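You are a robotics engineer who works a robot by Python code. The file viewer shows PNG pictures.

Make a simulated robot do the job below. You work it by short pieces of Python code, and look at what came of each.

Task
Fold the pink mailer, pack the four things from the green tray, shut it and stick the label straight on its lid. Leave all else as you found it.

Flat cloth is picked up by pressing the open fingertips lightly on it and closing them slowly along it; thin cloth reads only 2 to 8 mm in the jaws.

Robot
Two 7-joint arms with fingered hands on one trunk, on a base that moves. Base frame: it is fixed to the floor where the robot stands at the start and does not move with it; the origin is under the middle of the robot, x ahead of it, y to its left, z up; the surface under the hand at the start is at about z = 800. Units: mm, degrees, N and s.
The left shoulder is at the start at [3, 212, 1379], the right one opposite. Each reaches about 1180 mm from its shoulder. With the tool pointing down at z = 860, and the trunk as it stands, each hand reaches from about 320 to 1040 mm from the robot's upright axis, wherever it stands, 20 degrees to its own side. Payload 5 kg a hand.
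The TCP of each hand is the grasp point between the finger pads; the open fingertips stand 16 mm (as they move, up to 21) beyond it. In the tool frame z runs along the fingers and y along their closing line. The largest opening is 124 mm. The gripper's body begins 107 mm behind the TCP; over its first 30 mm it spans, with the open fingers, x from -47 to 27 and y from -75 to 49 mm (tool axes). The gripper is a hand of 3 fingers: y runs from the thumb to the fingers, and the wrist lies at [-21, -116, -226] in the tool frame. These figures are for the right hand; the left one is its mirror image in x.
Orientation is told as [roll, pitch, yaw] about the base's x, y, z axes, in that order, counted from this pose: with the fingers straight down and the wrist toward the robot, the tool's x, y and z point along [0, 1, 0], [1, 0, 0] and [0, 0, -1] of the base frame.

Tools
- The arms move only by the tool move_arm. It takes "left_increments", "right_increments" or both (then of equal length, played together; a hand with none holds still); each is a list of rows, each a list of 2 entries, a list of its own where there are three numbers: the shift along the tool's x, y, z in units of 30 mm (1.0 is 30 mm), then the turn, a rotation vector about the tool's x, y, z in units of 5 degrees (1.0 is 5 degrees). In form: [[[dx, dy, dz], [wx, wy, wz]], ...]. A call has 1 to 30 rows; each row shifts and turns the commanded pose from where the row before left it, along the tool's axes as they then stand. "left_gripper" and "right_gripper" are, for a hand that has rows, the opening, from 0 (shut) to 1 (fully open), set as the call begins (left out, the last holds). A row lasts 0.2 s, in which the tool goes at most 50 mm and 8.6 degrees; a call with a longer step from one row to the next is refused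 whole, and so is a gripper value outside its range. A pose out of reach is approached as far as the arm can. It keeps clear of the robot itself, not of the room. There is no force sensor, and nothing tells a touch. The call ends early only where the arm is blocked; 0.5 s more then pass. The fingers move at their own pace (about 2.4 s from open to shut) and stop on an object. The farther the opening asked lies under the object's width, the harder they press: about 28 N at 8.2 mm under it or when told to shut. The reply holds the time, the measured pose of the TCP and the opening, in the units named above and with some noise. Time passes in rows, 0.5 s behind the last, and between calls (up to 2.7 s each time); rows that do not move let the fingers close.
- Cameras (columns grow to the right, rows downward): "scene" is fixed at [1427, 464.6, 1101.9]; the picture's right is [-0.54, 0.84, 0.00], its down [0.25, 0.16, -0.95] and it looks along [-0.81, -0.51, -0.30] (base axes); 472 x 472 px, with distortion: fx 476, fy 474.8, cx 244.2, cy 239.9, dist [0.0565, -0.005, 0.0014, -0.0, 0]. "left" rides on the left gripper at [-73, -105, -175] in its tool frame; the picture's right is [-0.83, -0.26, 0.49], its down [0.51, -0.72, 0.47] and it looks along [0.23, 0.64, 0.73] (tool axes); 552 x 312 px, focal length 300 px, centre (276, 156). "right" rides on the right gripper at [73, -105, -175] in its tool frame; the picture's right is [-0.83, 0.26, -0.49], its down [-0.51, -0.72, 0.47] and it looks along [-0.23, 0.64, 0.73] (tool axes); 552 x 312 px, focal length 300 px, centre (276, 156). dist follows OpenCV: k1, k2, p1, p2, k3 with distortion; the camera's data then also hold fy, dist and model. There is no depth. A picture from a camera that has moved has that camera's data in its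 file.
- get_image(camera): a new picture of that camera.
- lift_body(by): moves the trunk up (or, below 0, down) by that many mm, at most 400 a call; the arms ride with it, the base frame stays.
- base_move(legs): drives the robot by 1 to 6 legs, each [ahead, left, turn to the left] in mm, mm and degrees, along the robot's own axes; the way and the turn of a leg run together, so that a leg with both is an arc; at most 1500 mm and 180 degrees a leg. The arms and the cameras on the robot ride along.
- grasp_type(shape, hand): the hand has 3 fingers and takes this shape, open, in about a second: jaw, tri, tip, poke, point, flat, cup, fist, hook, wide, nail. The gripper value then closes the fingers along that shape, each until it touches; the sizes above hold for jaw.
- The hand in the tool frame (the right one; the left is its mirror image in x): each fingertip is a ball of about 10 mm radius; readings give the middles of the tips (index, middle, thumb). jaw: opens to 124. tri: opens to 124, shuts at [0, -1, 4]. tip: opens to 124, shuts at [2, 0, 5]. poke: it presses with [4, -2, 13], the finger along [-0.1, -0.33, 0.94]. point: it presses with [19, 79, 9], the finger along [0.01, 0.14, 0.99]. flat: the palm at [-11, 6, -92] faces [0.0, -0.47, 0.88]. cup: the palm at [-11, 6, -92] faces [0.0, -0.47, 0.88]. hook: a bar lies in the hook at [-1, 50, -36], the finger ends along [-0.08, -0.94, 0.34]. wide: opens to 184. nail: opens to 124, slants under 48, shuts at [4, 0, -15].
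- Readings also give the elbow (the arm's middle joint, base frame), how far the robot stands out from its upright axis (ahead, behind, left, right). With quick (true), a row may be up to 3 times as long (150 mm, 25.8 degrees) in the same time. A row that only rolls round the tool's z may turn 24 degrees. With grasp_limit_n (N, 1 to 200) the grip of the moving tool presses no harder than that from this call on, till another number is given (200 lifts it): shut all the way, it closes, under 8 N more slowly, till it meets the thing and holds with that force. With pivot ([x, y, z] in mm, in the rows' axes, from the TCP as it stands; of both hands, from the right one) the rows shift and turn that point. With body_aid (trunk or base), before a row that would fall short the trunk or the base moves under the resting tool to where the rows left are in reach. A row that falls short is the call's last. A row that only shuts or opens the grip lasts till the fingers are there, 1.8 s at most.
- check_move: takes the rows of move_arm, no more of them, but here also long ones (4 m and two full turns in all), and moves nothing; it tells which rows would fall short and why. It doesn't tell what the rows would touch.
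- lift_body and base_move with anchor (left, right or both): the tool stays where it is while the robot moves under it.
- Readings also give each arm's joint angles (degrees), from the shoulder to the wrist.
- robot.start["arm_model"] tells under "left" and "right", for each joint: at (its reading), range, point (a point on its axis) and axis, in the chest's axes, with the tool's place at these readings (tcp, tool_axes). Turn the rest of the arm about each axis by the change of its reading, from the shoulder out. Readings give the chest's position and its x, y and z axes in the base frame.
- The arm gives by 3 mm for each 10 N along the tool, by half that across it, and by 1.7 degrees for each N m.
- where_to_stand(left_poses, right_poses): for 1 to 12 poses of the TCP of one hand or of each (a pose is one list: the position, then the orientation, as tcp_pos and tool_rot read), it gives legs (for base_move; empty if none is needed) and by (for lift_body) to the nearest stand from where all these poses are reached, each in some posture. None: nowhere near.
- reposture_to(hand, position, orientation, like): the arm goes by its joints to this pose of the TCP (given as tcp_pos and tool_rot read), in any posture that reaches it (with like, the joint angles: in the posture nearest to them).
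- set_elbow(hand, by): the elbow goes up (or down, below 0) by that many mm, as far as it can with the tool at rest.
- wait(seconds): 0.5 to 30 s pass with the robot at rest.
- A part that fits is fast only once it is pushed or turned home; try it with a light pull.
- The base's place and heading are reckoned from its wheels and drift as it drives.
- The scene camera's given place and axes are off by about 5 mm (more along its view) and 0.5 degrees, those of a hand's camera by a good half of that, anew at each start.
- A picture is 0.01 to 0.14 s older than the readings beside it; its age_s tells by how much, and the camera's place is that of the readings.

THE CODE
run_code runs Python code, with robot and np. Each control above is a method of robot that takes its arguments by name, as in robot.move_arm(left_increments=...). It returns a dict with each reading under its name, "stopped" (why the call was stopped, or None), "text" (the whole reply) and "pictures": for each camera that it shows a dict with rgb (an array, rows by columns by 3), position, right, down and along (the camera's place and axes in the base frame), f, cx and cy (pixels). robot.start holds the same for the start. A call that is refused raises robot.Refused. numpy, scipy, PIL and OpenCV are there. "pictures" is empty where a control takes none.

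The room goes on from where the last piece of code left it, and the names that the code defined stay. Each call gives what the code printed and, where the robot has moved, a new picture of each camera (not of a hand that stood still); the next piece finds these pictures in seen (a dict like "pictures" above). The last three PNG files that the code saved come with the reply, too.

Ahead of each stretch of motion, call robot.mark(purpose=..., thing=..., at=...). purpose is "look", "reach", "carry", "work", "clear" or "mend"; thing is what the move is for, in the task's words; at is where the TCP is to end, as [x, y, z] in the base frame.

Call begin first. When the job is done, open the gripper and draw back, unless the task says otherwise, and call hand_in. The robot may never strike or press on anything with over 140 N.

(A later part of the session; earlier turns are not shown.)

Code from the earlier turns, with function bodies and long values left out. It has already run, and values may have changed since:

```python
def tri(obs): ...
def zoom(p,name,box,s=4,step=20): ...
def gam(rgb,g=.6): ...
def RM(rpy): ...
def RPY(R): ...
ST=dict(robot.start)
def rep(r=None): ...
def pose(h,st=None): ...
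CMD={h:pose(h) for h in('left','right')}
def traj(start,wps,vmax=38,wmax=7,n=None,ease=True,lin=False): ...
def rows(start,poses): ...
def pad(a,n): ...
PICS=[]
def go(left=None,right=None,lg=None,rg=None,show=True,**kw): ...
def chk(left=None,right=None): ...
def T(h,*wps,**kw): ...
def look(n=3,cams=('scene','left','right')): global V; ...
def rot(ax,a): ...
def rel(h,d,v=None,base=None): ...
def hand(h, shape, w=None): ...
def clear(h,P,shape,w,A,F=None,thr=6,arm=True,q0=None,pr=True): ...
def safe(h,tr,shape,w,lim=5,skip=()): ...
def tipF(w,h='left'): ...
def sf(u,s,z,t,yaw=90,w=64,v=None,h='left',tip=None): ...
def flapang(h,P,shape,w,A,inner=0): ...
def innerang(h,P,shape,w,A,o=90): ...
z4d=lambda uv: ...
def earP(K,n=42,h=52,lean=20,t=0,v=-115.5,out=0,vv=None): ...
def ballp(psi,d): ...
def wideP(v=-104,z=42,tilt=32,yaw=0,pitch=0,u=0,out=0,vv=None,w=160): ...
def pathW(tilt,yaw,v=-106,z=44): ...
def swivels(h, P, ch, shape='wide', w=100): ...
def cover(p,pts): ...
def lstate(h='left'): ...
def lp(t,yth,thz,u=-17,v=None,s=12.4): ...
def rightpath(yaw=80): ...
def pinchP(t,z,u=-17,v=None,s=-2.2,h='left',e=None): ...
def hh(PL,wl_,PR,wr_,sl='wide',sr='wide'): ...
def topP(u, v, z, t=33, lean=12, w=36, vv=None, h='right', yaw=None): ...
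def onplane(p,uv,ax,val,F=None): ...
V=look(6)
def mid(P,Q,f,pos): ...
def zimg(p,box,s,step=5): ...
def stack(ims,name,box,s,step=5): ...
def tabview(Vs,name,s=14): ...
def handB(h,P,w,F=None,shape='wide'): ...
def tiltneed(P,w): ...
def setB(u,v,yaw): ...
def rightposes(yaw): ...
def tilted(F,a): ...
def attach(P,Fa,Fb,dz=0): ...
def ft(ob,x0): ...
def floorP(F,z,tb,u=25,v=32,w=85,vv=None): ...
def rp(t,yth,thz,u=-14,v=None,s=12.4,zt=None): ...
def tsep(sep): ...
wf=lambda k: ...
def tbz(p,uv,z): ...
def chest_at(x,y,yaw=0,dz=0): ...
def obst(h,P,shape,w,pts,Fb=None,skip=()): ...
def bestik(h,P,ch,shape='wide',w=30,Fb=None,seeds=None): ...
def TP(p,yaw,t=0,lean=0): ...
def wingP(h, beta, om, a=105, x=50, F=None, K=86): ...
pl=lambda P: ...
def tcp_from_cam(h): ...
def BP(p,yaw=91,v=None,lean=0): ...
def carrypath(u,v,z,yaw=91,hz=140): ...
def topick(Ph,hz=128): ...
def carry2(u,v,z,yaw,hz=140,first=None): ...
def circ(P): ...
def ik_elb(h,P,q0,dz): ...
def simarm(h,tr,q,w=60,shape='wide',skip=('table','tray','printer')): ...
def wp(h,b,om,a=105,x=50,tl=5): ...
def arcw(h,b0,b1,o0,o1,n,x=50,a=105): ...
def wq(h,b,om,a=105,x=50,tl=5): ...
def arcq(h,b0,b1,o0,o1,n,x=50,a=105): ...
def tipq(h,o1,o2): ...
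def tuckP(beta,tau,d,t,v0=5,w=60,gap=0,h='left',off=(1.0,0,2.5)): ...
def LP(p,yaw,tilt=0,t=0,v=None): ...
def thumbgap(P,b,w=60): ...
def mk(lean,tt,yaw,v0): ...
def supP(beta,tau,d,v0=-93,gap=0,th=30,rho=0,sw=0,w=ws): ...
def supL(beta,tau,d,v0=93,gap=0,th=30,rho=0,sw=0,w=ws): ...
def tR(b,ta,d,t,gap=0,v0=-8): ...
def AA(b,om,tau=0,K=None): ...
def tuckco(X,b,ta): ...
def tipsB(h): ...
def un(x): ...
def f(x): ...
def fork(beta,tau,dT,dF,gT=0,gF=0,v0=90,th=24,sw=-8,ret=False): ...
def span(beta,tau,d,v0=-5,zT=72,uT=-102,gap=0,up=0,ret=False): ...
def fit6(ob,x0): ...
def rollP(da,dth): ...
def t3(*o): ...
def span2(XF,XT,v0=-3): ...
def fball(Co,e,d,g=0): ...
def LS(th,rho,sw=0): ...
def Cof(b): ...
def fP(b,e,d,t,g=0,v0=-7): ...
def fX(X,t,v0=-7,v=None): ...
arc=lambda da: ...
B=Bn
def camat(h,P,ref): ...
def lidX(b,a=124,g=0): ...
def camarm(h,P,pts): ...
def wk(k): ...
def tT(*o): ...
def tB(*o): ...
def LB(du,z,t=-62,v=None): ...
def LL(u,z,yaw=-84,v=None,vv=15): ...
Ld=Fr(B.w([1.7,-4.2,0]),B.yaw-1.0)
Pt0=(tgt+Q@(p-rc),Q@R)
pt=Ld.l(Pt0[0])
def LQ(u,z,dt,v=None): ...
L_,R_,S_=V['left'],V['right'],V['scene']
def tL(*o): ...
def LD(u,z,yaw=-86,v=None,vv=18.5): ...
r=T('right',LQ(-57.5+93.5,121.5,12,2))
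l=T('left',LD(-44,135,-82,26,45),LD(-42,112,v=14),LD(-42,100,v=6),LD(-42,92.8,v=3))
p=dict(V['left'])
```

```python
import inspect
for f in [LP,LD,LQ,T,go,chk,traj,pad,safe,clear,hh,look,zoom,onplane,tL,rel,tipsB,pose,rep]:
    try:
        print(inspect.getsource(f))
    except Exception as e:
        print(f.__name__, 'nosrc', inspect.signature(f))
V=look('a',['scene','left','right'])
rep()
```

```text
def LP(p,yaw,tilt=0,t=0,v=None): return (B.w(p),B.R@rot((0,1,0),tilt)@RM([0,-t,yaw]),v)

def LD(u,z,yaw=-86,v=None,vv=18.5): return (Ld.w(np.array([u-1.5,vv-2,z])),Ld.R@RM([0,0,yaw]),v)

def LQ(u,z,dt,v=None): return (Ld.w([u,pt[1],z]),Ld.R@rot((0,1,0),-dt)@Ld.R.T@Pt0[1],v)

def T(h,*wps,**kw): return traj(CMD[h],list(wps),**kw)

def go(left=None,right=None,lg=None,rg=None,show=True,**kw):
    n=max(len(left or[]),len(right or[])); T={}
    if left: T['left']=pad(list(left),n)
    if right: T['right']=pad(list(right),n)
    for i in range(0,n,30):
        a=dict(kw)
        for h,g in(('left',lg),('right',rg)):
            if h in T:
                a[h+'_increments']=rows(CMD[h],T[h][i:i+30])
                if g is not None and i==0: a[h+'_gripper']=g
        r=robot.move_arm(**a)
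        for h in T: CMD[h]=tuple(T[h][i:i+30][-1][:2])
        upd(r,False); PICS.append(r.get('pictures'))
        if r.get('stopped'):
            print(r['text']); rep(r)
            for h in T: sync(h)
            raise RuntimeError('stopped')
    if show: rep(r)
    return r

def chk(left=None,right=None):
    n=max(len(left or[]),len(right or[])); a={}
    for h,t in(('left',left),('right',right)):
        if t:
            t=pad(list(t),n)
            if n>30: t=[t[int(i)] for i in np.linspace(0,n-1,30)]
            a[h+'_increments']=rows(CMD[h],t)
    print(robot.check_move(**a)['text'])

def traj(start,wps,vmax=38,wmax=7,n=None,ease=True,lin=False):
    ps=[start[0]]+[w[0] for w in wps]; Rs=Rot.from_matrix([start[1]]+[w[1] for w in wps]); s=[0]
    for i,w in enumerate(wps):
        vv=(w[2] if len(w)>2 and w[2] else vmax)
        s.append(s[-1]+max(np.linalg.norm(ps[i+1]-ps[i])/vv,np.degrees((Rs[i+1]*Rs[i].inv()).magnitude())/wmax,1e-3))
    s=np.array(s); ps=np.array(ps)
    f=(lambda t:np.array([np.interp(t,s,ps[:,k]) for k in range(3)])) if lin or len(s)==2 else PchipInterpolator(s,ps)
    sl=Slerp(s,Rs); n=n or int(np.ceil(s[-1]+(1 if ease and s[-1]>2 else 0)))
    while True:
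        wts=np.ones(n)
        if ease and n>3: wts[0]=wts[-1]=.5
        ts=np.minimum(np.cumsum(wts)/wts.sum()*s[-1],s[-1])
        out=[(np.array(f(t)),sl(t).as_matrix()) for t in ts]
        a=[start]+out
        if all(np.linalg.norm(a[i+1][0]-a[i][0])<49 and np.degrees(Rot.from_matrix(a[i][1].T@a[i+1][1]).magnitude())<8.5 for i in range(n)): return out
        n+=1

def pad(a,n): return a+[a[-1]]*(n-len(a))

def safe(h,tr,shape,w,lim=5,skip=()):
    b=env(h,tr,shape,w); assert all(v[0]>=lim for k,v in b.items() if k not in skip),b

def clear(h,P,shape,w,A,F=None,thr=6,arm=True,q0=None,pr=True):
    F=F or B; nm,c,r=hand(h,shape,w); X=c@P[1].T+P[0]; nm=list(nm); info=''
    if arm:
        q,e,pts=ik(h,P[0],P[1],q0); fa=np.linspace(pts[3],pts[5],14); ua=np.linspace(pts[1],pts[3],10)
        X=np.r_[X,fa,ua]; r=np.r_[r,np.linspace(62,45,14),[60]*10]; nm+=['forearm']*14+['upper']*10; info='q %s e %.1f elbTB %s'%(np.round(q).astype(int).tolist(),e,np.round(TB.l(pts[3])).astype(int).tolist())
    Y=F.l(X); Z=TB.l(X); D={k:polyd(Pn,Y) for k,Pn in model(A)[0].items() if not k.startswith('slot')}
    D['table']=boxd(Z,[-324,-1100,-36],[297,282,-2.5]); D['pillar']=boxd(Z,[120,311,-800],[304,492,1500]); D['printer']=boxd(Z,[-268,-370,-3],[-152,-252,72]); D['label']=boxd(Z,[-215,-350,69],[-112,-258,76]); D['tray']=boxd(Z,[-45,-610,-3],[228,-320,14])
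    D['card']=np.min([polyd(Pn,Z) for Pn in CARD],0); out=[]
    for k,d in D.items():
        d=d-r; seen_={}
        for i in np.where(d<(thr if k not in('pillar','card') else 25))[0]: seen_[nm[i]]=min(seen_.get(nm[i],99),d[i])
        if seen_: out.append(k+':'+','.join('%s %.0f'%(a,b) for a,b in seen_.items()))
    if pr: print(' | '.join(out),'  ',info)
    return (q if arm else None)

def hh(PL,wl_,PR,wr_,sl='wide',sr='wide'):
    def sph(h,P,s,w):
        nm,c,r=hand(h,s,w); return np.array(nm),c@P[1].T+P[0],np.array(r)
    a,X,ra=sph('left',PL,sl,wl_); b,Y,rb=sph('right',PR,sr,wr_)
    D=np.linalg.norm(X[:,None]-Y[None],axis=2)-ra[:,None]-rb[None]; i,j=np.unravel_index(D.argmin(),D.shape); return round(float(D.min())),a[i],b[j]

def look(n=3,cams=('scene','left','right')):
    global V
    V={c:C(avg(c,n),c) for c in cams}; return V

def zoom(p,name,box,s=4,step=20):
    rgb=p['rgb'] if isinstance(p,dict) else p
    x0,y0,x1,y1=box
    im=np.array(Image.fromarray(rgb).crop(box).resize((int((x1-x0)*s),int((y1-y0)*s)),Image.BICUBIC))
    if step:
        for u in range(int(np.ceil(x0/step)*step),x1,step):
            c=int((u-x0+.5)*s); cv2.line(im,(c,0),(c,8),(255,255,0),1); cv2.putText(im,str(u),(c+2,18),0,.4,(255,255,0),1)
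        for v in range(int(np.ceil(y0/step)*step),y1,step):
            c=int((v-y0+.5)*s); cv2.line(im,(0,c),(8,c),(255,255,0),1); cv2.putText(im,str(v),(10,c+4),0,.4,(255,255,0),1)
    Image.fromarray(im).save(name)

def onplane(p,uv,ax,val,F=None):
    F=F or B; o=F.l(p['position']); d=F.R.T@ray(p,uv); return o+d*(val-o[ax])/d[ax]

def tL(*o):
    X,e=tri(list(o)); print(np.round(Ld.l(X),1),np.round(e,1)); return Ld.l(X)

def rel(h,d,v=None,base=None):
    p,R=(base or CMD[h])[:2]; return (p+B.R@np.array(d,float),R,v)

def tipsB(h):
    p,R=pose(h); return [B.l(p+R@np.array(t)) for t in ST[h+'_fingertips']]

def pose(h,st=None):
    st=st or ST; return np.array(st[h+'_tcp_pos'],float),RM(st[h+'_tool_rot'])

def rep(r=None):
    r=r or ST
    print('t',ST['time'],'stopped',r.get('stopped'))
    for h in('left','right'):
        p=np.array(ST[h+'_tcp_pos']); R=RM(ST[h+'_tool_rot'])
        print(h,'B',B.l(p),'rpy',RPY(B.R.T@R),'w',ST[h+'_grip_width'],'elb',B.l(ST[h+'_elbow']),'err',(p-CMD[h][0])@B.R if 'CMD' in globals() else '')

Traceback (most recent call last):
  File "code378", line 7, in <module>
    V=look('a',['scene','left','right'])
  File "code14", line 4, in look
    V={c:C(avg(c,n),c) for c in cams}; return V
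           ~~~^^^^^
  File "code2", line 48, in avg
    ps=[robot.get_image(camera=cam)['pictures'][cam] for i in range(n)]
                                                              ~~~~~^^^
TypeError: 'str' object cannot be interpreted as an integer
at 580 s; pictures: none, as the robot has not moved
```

```python
V=look(3)
rep()
zoom(V['scene'],'s.png',(130,150,330,330),5)
zoom(V['left'],'l.png',(0,0,552,312),2,50)
zoom(V['right'],'r.png',(0,0,552,312),2,50)
print([np.round(Ld.l(B.w(t)),1) for t in tipsB('right')])
print([np.round(Ld.l(B.w(t)),1) for t in tipsB('left')])
print(pt, RPY(Ld.R.T@Pt0[1]))
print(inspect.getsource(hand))
```

```text
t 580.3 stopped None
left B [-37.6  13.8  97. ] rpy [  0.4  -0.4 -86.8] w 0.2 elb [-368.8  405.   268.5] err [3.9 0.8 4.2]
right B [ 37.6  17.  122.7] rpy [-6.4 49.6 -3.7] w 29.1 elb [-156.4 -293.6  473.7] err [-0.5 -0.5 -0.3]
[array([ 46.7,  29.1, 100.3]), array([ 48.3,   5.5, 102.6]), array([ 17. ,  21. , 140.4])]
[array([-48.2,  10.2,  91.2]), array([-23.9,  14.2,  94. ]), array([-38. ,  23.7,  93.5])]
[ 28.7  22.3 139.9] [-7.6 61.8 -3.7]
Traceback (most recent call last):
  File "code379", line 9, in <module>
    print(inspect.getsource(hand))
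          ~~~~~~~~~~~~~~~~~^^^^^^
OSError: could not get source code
at 580 s; pictures: s.png, l.png, r.png
```

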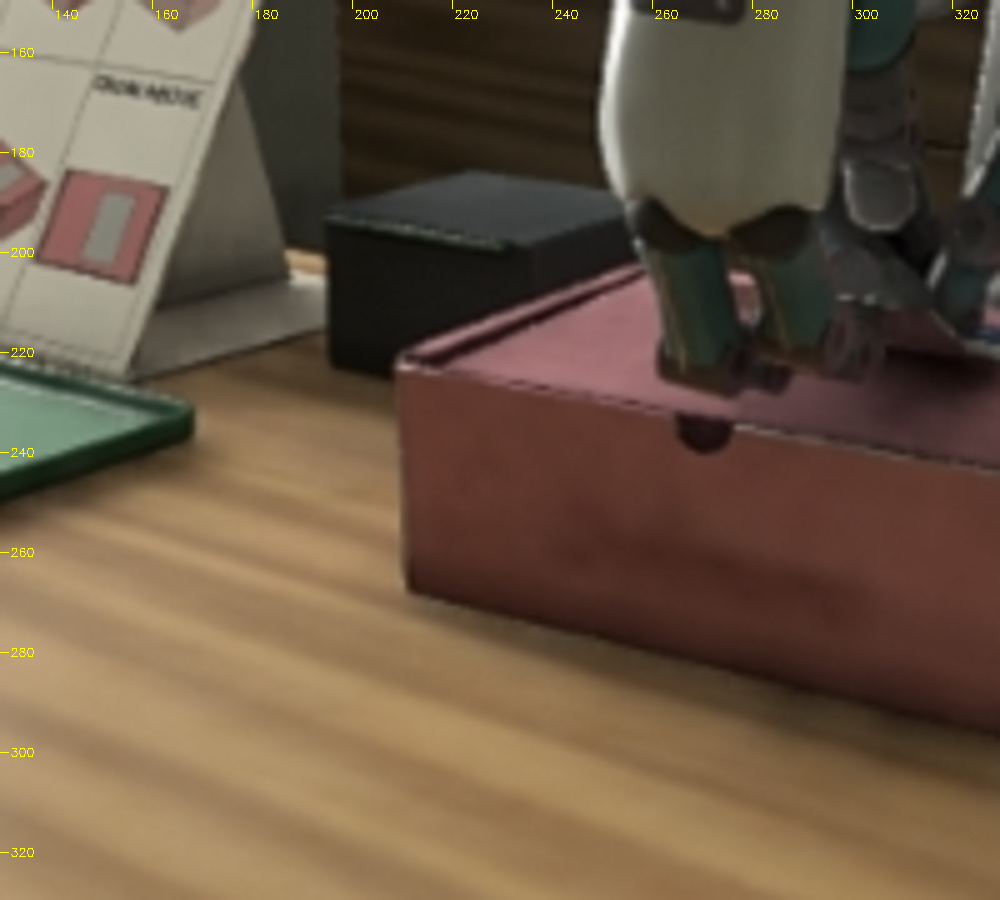

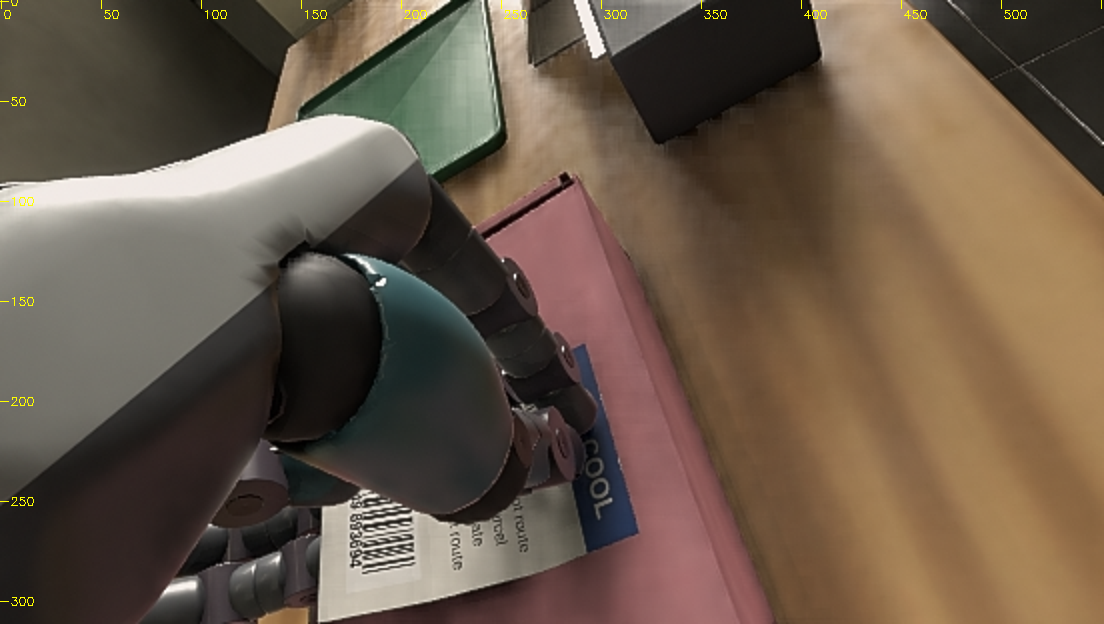

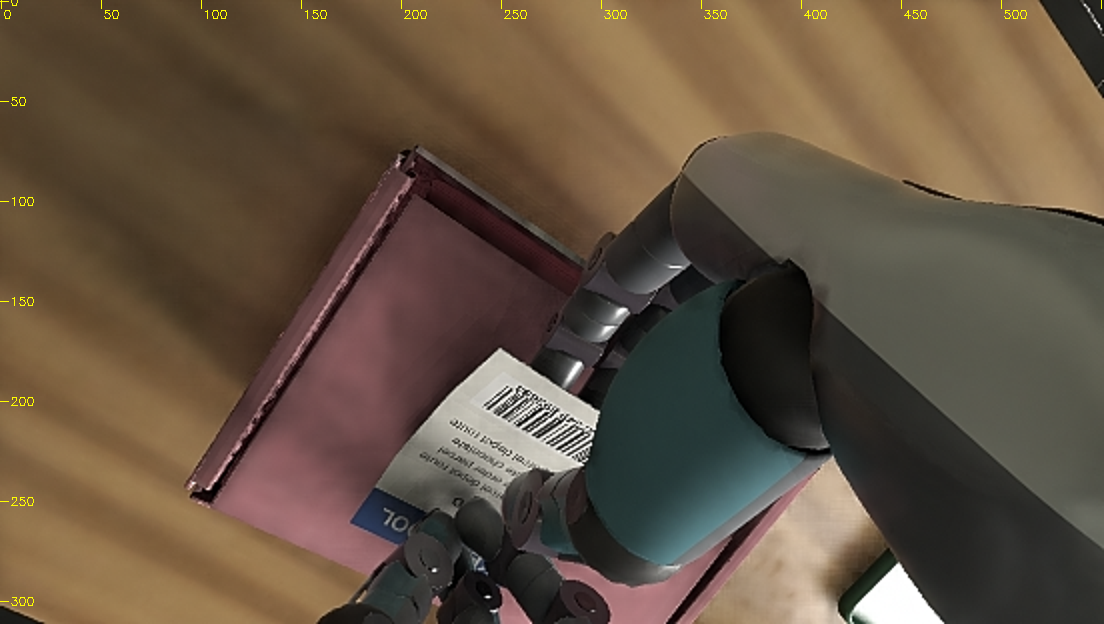

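```python
p0,R0=CMD['right'][:2]
print(Ld.l(p0))
def RQ(u,z,dt,v=None,vv=None):
    return (Ld.w([u,pt[1] if vv is None else vv,z]),Ld.R@rot((0,1,0),-dt)@Ld.R.T@Pt0[1],v)
trR=T('right',RQ(52,124,13,8),RQ(70,126,18,9),RQ(88,134,27,12))
print(len(trR))
chk(right=trR)
q=np.array(ST['right_joints']) if 'right_joints' in ST else None
print([k for k in ST.keys()])
for P in trR:
    print(np.round(Ld.l(P[0]),1),end=' ')
    clear('right',P,'wide',29,AA(-1,89,85,89),thr=8,arm=False)
```

```text
[ 36.   22.3 123. ]
7
every row is in reach
right fingertips at the last pose, as now bent (base frame): [[842.0, 159.0, 918.0], [843.0, 136.0, 920.0], [803.0, 152.0, 948.0]]
['stopped', 'text', 'time', 'left_tcp_pos', 'left_tool_rot', 'left_grip_width', 'left_shape', 'left_fingertips', 'left_joint angles', 'left_elbow', 'right_tcp_pos', 'right_tool_rot', 'right_grip_width', 'right_shape', 'right_fingertips', 'right_joint angles', 'right_elbow', 'trunk travel left (down, up)', 'robot x, y, heading', 'stands out', 'chest position', 'chest axes', 'pictures', 'arm_model', "left joints allow a turn about the tool's z of", "right joints allow a turn about the tool's z of"]
[ 39.6  22.3 123.2] F:i2 7 | lid:i2 7 | tuck:i2 7    
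[ 47.1  22.3 123.6] F:i2 7    
[ 55.   22.3 124.2]     
[ 63.2  22.3 125. ]     
[ 72.3  22.3 126.5]     
[ 82.5  22.3 131. ]     
[ 88.   22.3 134. ]
at 580 s; pictures: scene
```

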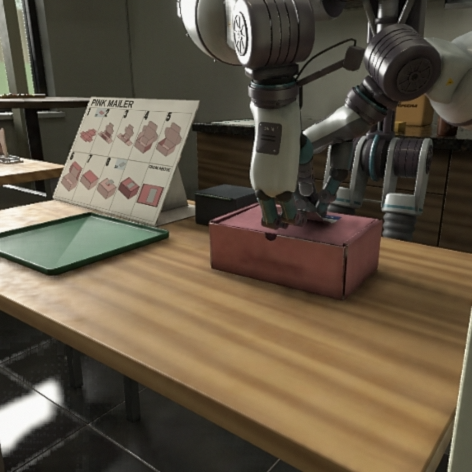

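```python
robot.mark(purpose="clear",thing="label",at=[float(x) for x in trR[4][0]])
go(right=trR[:5])
V=look(2)
zoom(V['scene'],'s.png',(190,150,390,330),5)
zoom(V['left'],'l.png',(0,0,552,312),2,50)
zoom(V['right'],'r.png',(0,0,552,312),2,50)
```

```text
t 582.5 stopped None
left B [-37.2  15.1  98.2] rpy [  0.1  -0.4 -86.9] w 0.2 elb [-368.8  405.   268.5] err [4.3 2.1 5.4]
right B [ 74.9  15.8 125.9] rpy [-5.9 42.2 -3.4] w 29.1 elb [-157.3 -294.2  487.8] err [ 0.6 -1.  -0.6]
at 583 s; pictures: scene, right, s.png, l.png, r.png
```

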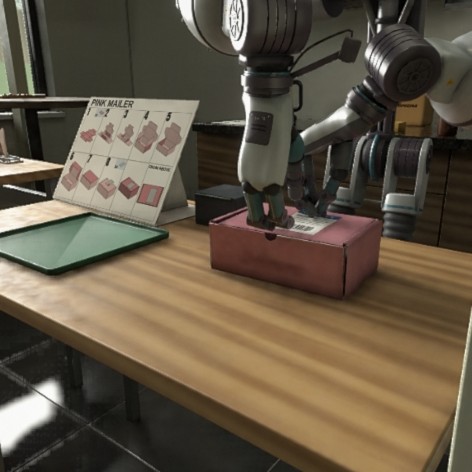

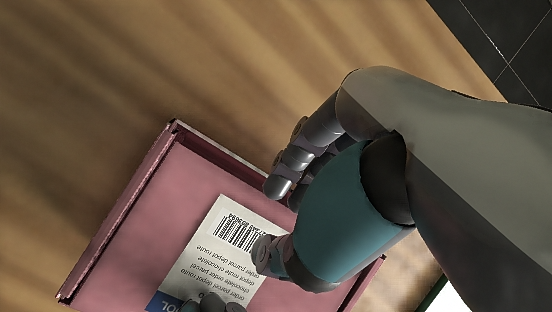

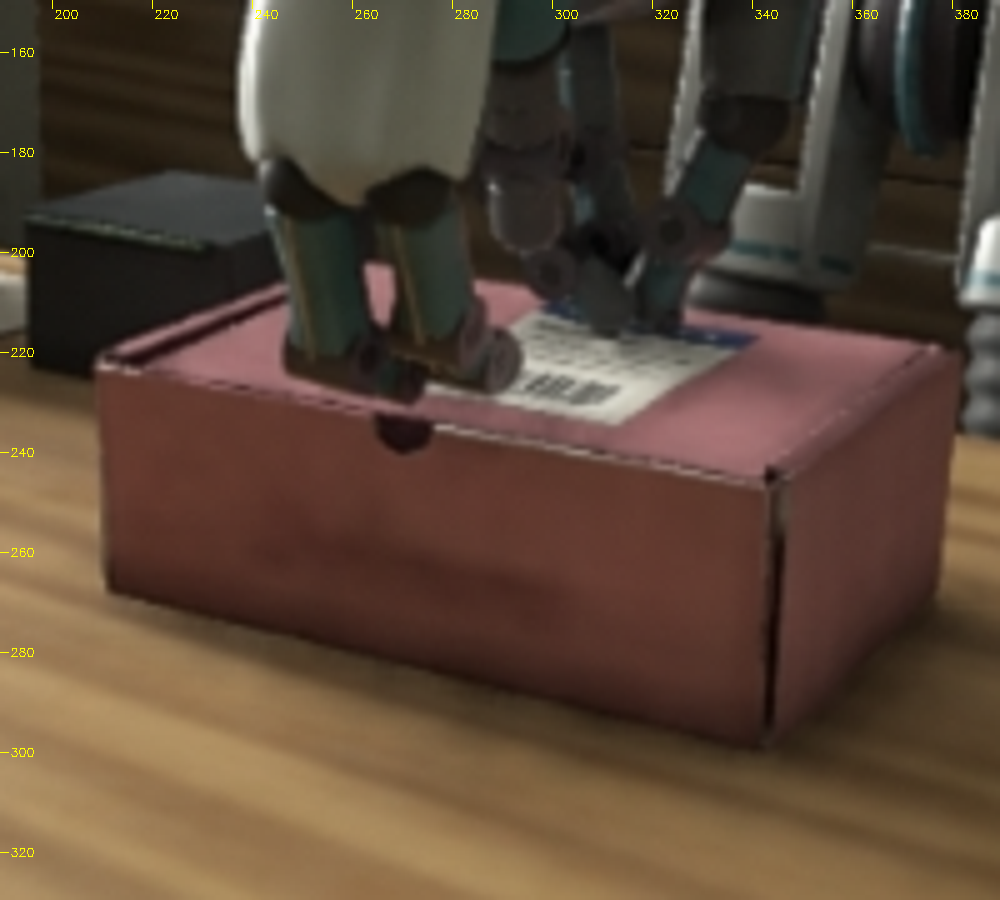

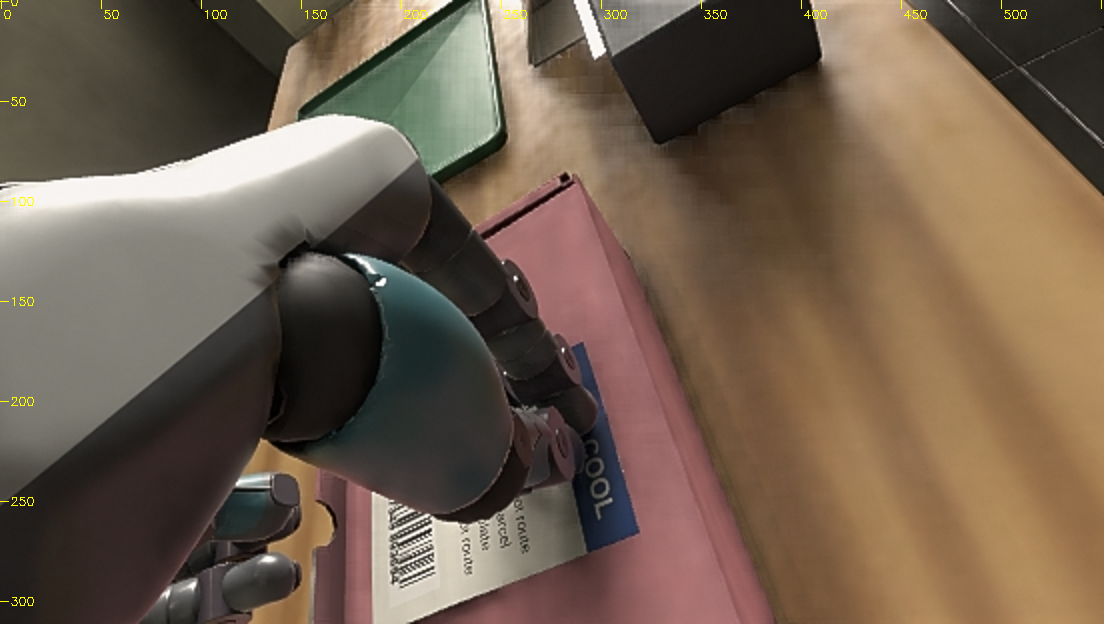

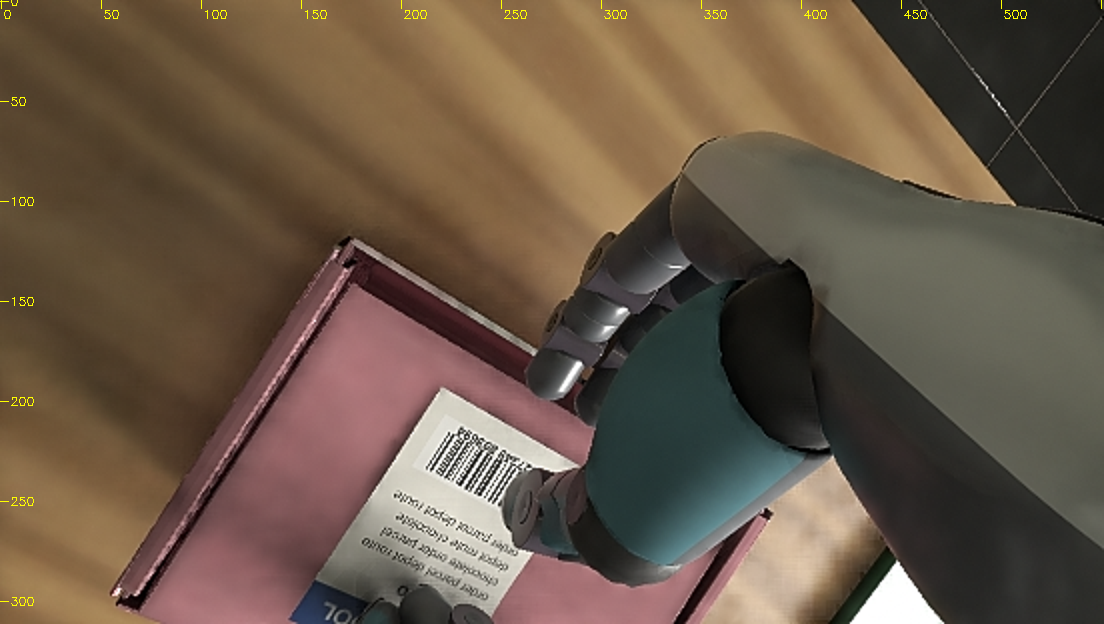

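```python
V=look(4)
zoom(V['right'],'r.png',(40,100,300,312),4.5,20)
zoom(V['left'],'l.png',(140,70,400,312),4,20)
zoom(V['scene'],'s.png',(250,195,385,260),9,10)
```

```text
at 583 s; pictures: r.png, l.png, s.png
```

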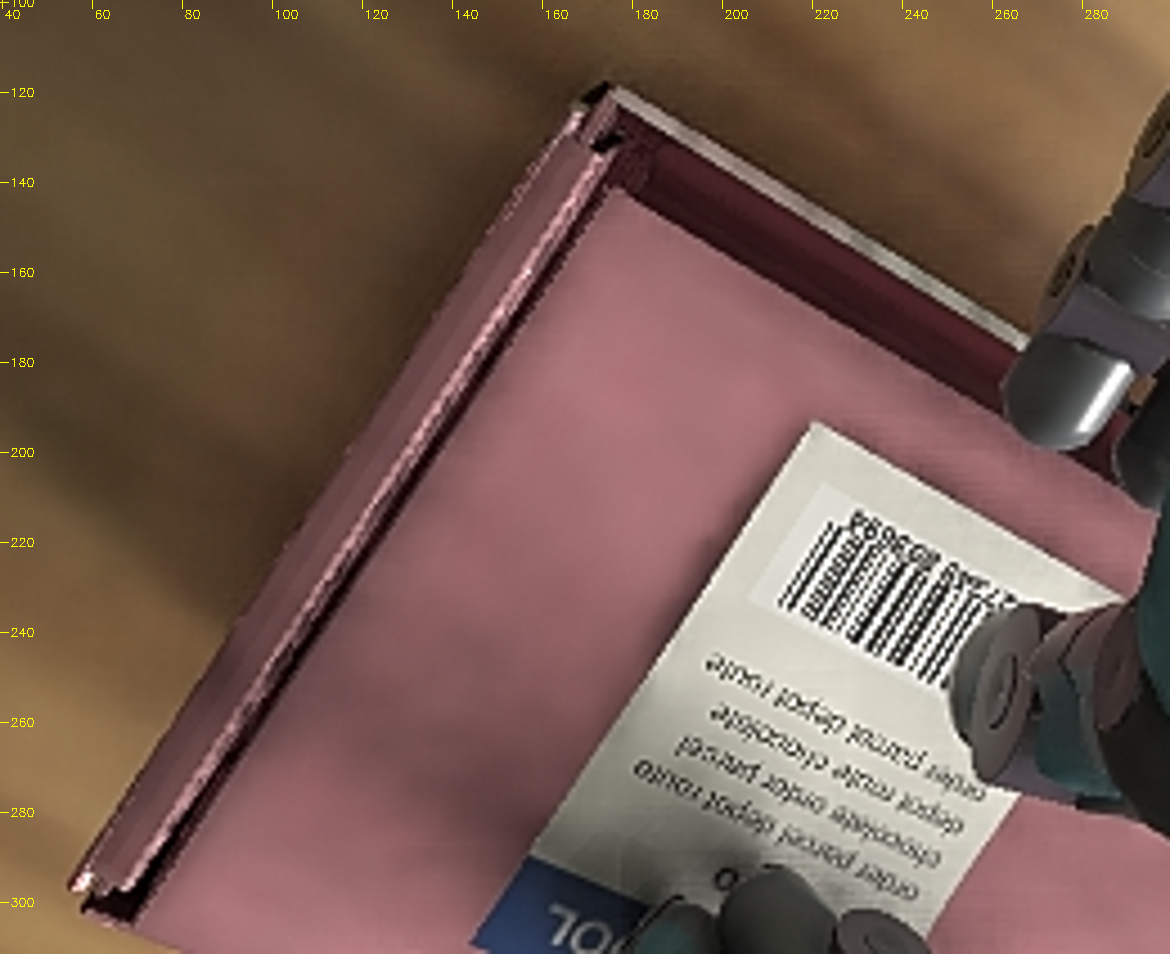

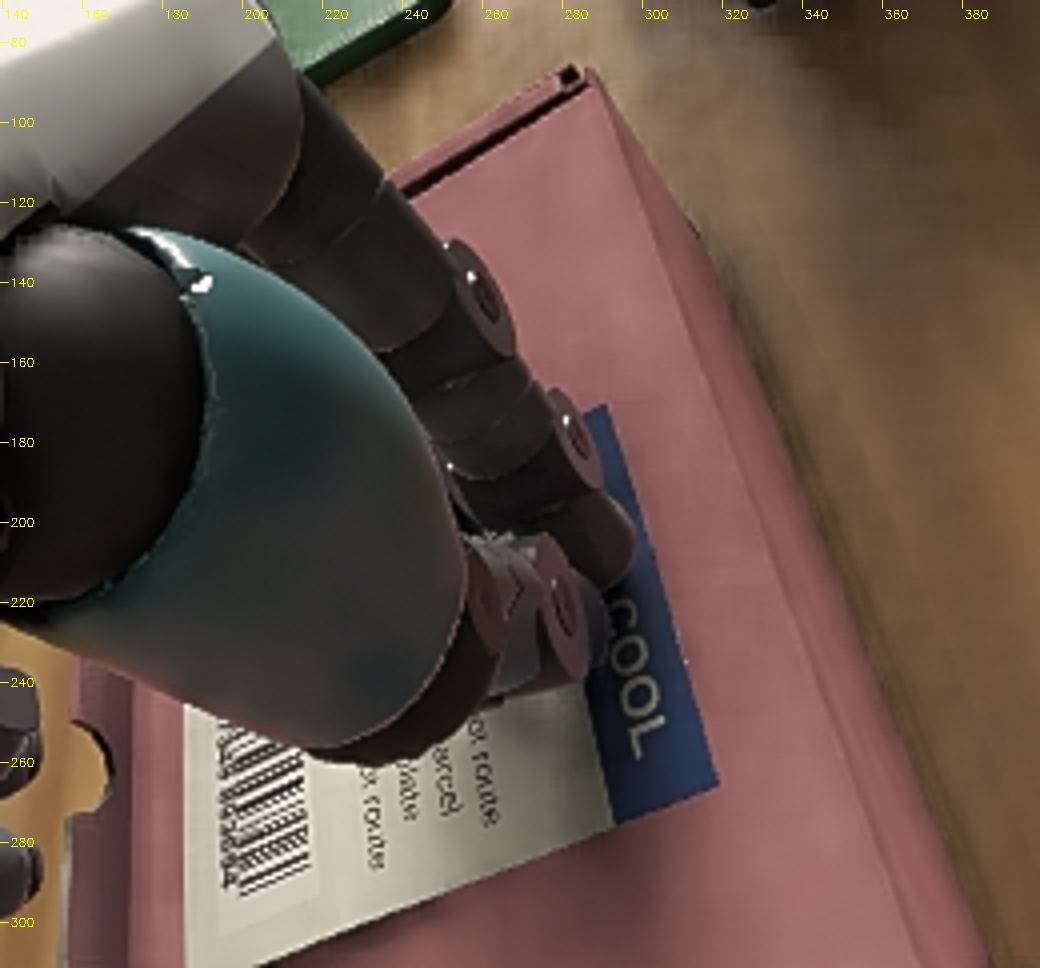

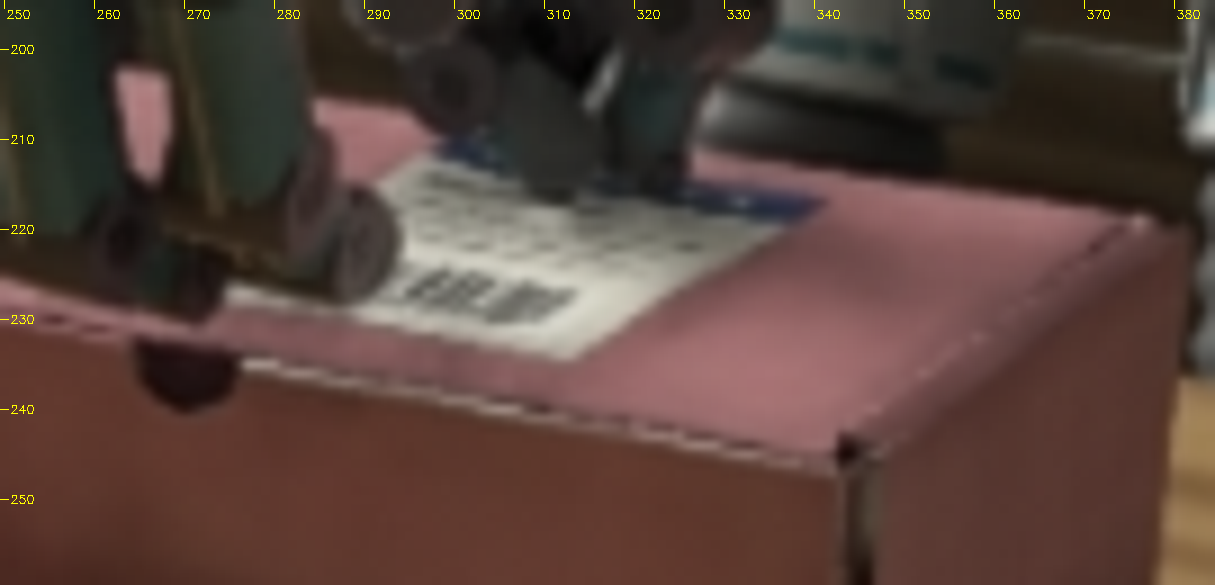

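```python
r_,l_,s_=V['right'],V['left'],V['scene']
FL=tL((r_,(220.3,193)),(s_,(313.5,234.3)))
RL=tL((r_,(144,309)),(l_,(319,265.5)),(s_,(341.3,217)))
def op(c,uv,z): return onplane(c,uv,2,z,Ld)
for nm,a,b,za,zb in [('label left',(144,309),(220.3,193),83,79),('lid left',(69,305),(176.5,141),83.5,78),('label front',(220.3,193),(289,232.2),79,79),('lid front',(176.5,141),(296,213),78,78)]:
    A_,B_=op(r_,a,za),op(r_,b,zb); d=B_-A_; print(nm,np.round(A_,1),np.round(B_,1),np.degrees(np.arctan2(d[1],d[0])).round(1))
for nm,a,b,za,zb in [('label rear',(291,170.3),(319,265.5),83,83),('lid rear',(287,91),(369.5,311),83.5,83.5),('label left',(319,265.5),(203,311),83,79)]:
    A_,B_=op(l_,a,za),op(l_,b,zb); d=B_-A_; print(nm,np.round(A_,1),np.round(B_,1),np.degrees(np.arctan2(d[1],d[0])).round(1))
```

```text
[56.2 57.9 81.6] [3.4 1.8]
[-55.9  57.7  83.3] [1.8 2.4 1.6]
label left [-55.7  56.3  83. ] [56.5 54.8 79. ] -0.8
lid left [-73.7 106.9  83.5] [ 74.9 105.8  78. ] -0.4
label front [56.5 54.8 79. ] [ 55.9 -17.3  79. ] -90.5
lid front [ 74.9 105.8  78. ] [ 73.8 -13.2  78. ] -90.5
label rear [-55.5 -21.3  83. ] [-55.3  56.2  83. ] 89.9
lid rear [ -74.6 -107.3   83.5] [-76.   89.2  83.5] 90.4
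label left [-55.3  56.2  83. ] [43.8 54.  79. ] -1.2
at 583 s; pictures: none, as the robot has not moved
```

```python
print(ST['left_fingertips'], ST['right_fingertips'])
for k in range(1,6):
    p=PICS[-k]
    print(k,list(p.keys()) if p else None)
p=PICS[-2]['right']
zoom(p,'r.png',(160,160,310,290),8,10)
p=PICS[-3]['right'] if PICS[-3] and 'right' in PICS[-3] else None
if p: zoom(p,'r2.png',(160,160,310,290),8,10)
```

```text
[[-8.6, 4.9, 5.3], [15.4, 4.3, 3.1], [2.1, -6.2, 3.5]] [[8.5, 24.1, 5.4], [-15.3, 24.1, 4.4], [-1.4, -25.4, 2.7]]
1 None
2 None
3 None
4 None
5 None
Traceback (most recent call last):
  File "code384", line 5, in <module>
    p=PICS[-2]['right']
      ~~~~~~~~^^^^^^^^^
KeyError: 'right'
at 583 s; pictures: none, as the robot has not moved
```

```python
V=look(6)
def enh(p,box,s,name,lo,hi):
    a=p['rgb'].astype(float); a=np.clip((a-lo)/(hi-lo),0,1)*255
    zoom(a.astype(np.uint8),name,box,s,20)
enh(V['right'],(135,180,300,312),7,'r.png',70,220)
enh(V['left'],(175,230,330,312),7,'l.png',50,200)
```

```text
at 583 s; pictures: r.png, l.png
```

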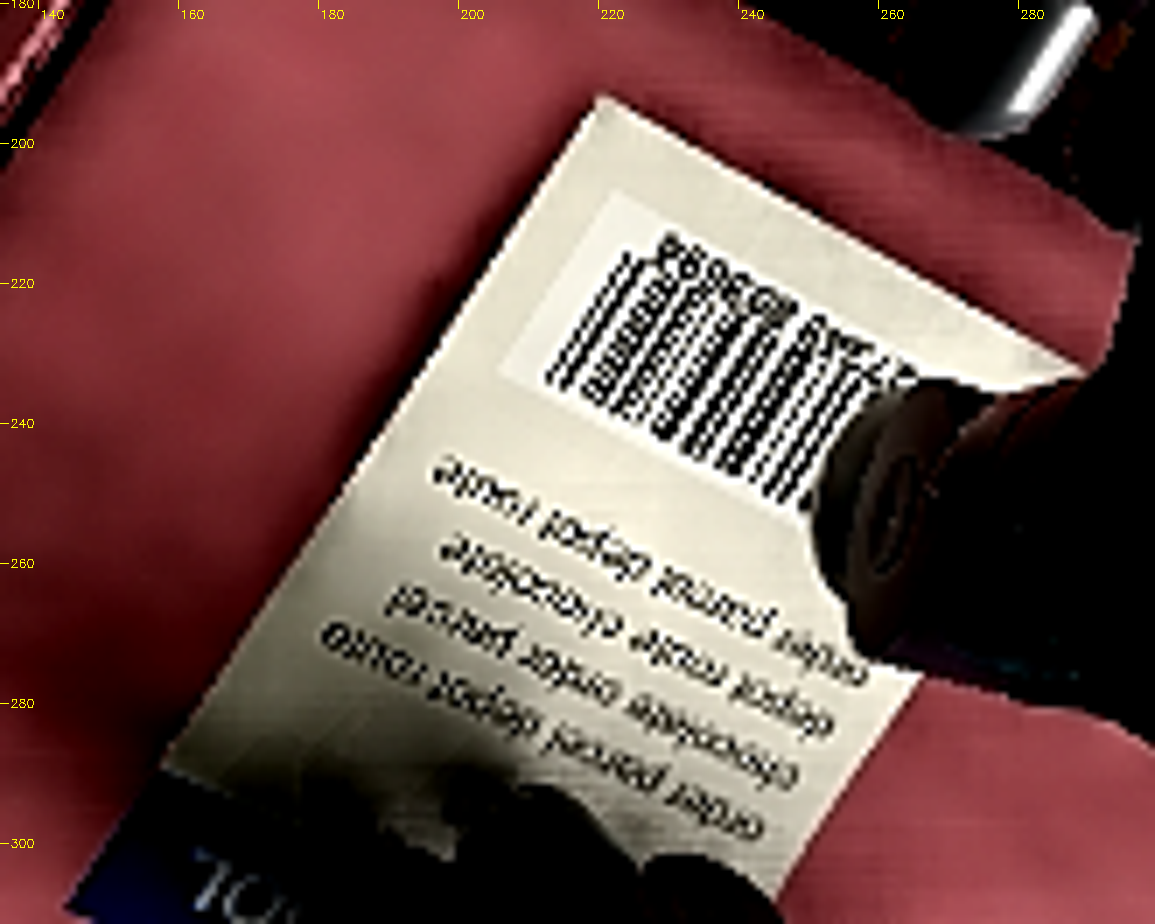

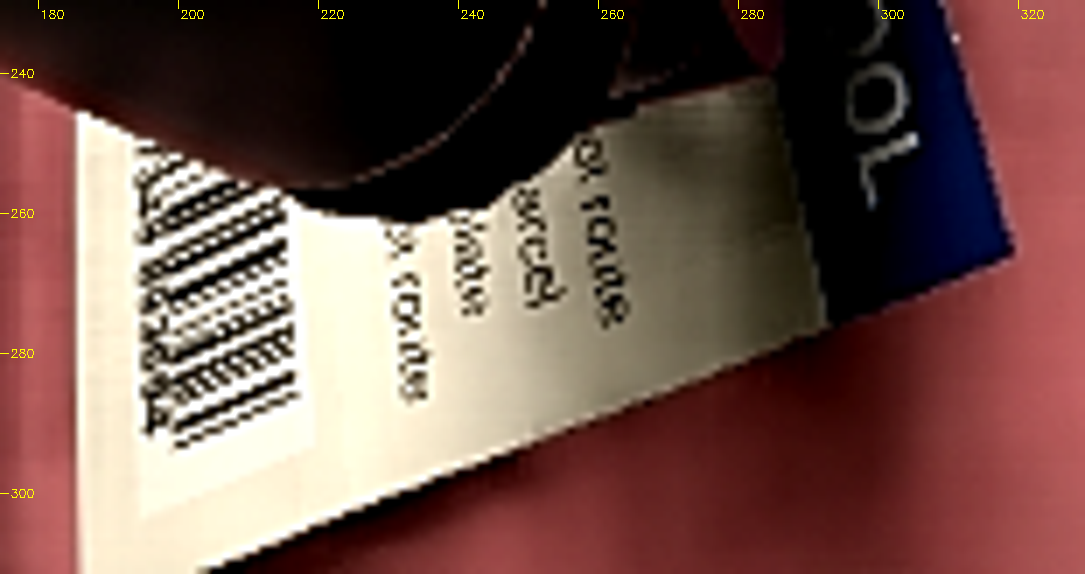

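```python
def camproj(h,P,X):
    sx=1 if h=='right' else -1
    o=P[0]+P[1]@np.array([73*sx,-105,-175.]); 
    r=P[1]@np.array([-0.83,0.26*sx,-0.49*sx]); d=P[1]@np.array([-0.51*sx,-0.72,0.47]); a=P[1]@np.array([-0.23*sx,0.64,0.73])
    X=np.atleast_2d(X)-o
    return np.round(np.c_[276+300*(X@r)/(X@a),156+300*(X@d)/(X@a)]).astype(int).tolist()
lab=[Ld.w(x) for x in [(-56,56,83),(-56,-20,83),(56,56,80),(56,-20,80)]]
print(camproj('right',pose('right'),lab))
qR=np.array(ST['right_joint angles'],float); print(qR)
for p,yaw,t in [((40,-130,230),20,-15),((20,-150,230),40,-10),((0,-150,220),50,0),((40,-150,220),60,-10),((60,-130,220),45,-20),((30,-160,200),50,-10)]:
    P=LP(p,yaw,0,t)
    print(p,yaw,t,camproj('right',P,lab))
    clear('right',P,'wide',60,AA(-1,89,85,89),thr=20,q0=qR)
```

```text
[[145, 311], [225, 342], [219, 195], [292, 236]]
[  86.1    4.1 -100.8   54.6   89.7  -81.6   50. ]
(40, -130, 230) 20 -15 [[25, 156], [80, 217], [130, 99], [175, 151]]
    q [93, 36, -97, 100, 69, -66, 49] e 0.1 elbTB [-219, -607, 548]
(20, -150, 230) 40 -10 [[87, 93], [109, 156], [186, 81], [207, 134]]
    q [91, 42, -96, 105, 72, -57, 27] e 0.1 elbTB [-244, -651, 539]
(0, -150, 220) 50 0 [[125, 99], [136, 157], [214, 105], [228, 153]]
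    q [87, 48, -95, 110, 70, -45, 17] e 0.1 elbTB [-275, -692, 519]
(40, -150, 220) 60 -10 [[134, 66], [130, 125], [226, 84], [229, 136]]
    q [87, 40, -92, 97, 84, -56, -4] e 0.1 elbTB [-238, -638, 518]
(60, -130, 220) 45 -20 [[77, 80], [94, 151], [187, 71], [204, 132]]
    q [92, 32, -96, 90, 82, -65, 14] e 0.0 elbTB [-207, -578, 540]
(30, -160, 200) 50 -10 [[108, 56], [117, 122], [210, 64], [223, 118]]
    q [88, 42, -96, 101, 77, -54, 11] e 0.1 elbTB [-245, -650, 522]
at 583 s; pictures: none, as the robot has not moved
```

```python
PRf=LP((20,-150,220),45,0,-10)
trR=T('right',RQ(86,150,27,25),LP((70,-50,195),20,0,-22),PRf)
print(len(trR))
def LK(u,z,v=None,vv=18.5,tv=6.5,tu=-3.5):
    return (Ld.w(np.array([u-1.5,vv-2,z])),Ld.R@rot((0,1,0),tv)@rot((1,0,0),tu)@RM([0,0,-86]),v)
def dab(u,z,zup=101,hold=2,**k):
    # lift, step along the label, press
    p0=Ld.l(CMD['left'][0]); u0=p0[0]+1.5
    up=(Ld.w([p0[0],p0[1],zup-2]),CMD['left'][1])
    mid=LK((u0+u)/2,zup+2,**k); ov=LK(u,zup-1,**k); dn=LK(u,(zup-1+z)/2-1,**k); e=LK(u,z,**k)
    return [up,mid[:2],ov[:2],dn[:2],e[:2]]+[e[:2]]*hold
trL=[CMD['left'][:2]]*(len(trR)-5)+dab(-26,90.5)
chk(left=trL,right=trR)
safe('right',trR,'wide',60,lim=5,skip=())
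q=qR
for i,P in enumerate(trR):
    print(i,hh(trL[i],0,P,45),end=' ')
    q=clear('right',P,'wide',45,AA(-1,89,85,89),thr=8,q0=q)
qL=np.array(ST['left_joint angles'],float)
for u in(-26,6,35): clear('left',LK(u,100),'wide',0,AA(-1,89,85,89),thr=0,q0=qL)
```

```text
10
every row is in reach
left fingertips at the last pose, as now bent (base frame): [[703.0, 142.0, 891.0], [727.0, 143.0, 890.0], [713.0, 154.0, 892.0]]
right fingertips at the last pose, as now bent (base frame): [[769.0, 6.0, 1013.0], [785.0, -10.0, 1013.0], [742.0, -34.0, 1024.0]]
right {} q [93, 41, -100, 104, 75, -53, 21]
0 (51, np.str_('palm'), np.str_('t1'))     q [87, 5, -101, 57, 88, -80, 52] e 0.0 elbTB [-179, -355, 498]
1 (45, np.str_('wrist'), np.str_('cam'))     q [89, 7, -101, 63, 85, -77, 55] e 0.0 elbTB [-175, -376, 515]
2 (37, np.str_('wrist'), np.str_('cam'))     q [91, 11, -101, 70, 82, -74, 53] e 0.0 elbTB [-173, -407, 526]
3 (33, np.str_('palm'), np.str_('t3'))     q [92, 16, -101, 77, 80, -71, 50] e 0.0 elbTB [-174, -447, 535]
4 (39, np.str_('palm'), np.str_('t3'))     q [93, 21, -101, 83, 78, -68, 47] e 0.0 elbTB [-180, -487, 542]
5 (51, np.str_('palm'), np.str_('t3'))     q [93, 25, -101, 88, 76, -65, 42] e 0.0 elbTB [-187, -522, 547]
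6 (64, np.str_('palm'), np.str_('i3'))     q [93, 29, -101, 93, 75, -62, 37] e 0.0 elbTB [-198, -557, 549]
7 (64, np.str_('palm'), np.str_('i2'))     q [93, 34, -100, 97, 75, -58, 31] e 0.0 elbTB [-212, -594, 551]
8 (74, np.str_('palm'), np.str_('i2'))     q [93, 39, -100, 102, 75, -55, 25] e 0.0 elbTB [-231, -630, 551]
9 (83, np.str_('palm'), np.str_('i2'))     q [93, 41, -100, 104, 75, -53, 21] e 0.0 elbTB [-241, -648, 551]
    q [43, 35, -43, 93, 83, -77, -49] e 0.0 elbTB [-455, 303, 270]
    q [46, 33, -43, 87, 84, -78, -51] e 0.0 elbTB [-432, 288, 274]
    q [48, 30, -43, 81, 84, -79, -54] e 0.0 elbTB [-412, 273, 280]
at 583 s; pictures: scene
```

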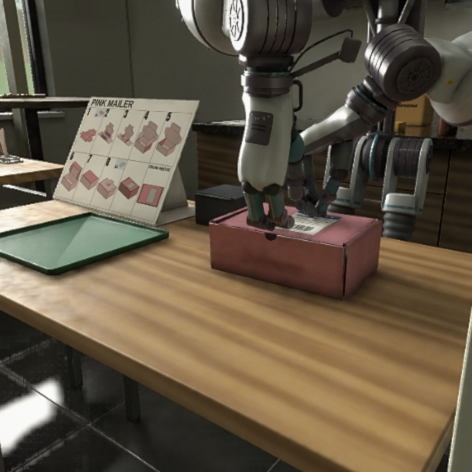

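```python
p0=Ld.l(CMD['left'][0])
trL=T('left',(Ld.w([p0[0]+1,p0[1],100]),CMD['left'][1],4),LK(-33,104,4),LK(-26,100,4),LK(-26,90.5,3.5),n=10,ease=False)
trL=trL+[trL[-1]]*2
for i,P in enumerate(trR):
    w=min(70,29+15*(i+1))
    print(i,np.round(Ld.l(trL[i][0]),1),hh(trL[i],0,P,w),end=' ')
    clear('right',P,'wide',w,AA(-1,89,85,89),thr=8,arm=False)
```

```text
0 [-43.2  16.5  96.8] (51, np.str_('palm'), np.str_('t1'))     
1 [-42.6  16.5  99.8] (42, np.str_('wrist'), np.str_('cam'))     
2 [-40.4  16.5 102. ] (23, np.str_('palm'), np.str_('t3'))     
3 [-36.7  16.5 103.7] (12, np.str_('palm'), np.str_('t3'))     
4 [-33.1  16.5 103.8] (25, np.str_('palm'), np.str_('t3'))     
5 [-29.3  16.5 102.1] (47, np.str_('palm'), np.str_('t3'))     
6 [-27.5  16.5  99.8] (62, np.str_('palm'), np.str_('i3'))     
7 [-27.5  16.5  97.2] (64, np.str_('palm'), np.str_('i3'))     
8 [-27.5  16.5  94.1] (72, np.str_('palm'), np.str_('i2'))     
9 [-27.5  16.5  90.5] (79, np.str_('palm'), np.str_('i2'))
at 583 s; pictures: none, as the robot has not moved
```

```python
trR=T('right',RQ(90,146,27,25,vv=8),LP((78,-75,190),20,0,-22),PRf,n=10)
m=min(hh(trL[min(i,len(trL)-1)],0,P,min(55,29+15*(i+1)))[0] for i,P in enumerate(trR)); print(len(trR),m)
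assert m>22
txt=robot.check_move(left_increments=rows(CMD['left'],trL),right_increments=rows(CMD['right'],pad(trR,len(trL))))['text']; print(txt[:60]); assert txt.startswith('every row')
robot.mark(purpose="work",thing="label",at=[float(x) for x in trL[-1][0]])
go(left=trL,right=trR,rg=55/184)
print(ST['left_fingertips']); print([np.round(Ld.l(B.w(t)),1) for t in tipsB('left')])
V=look(3)
zoom(V['scene'],'s.png',(190,170,390,310),6)
zoom(V['left'],'l.png',(140,70,400,312),4,20)
zoom(V['right'],'r.png',(20,20,300,240),4,20)
```

```text
10 38
every row is in reach
left fingertips at the last pose, as n
t 586.2 stopped None
left B [-22.5  14.3  97.4] rpy [ -6.2  -3.  -86.7] w 0.2 elb [-350.5  388.1  268.5] err [3.  1.6 6.9]
right B [  19.9 -150.4  219.5] rpy [-0.3  9.7 44.8] w 53.3 elb [-252.  -583.6  551.6] err [-0.1 -0.4 -0.5]
[[-8.6, 7.1, 4.2], [15.8, 3.5, 3.8], [1.5, -5.5, 2.4]]
[array([-33. ,  10.2,  94.5]), array([-9. , 15.5, 92.1]), array([-23.7,  23.5,  94.6])]
at 586 s; pictures: scene, right, left, s.png, l.png, r.png
```

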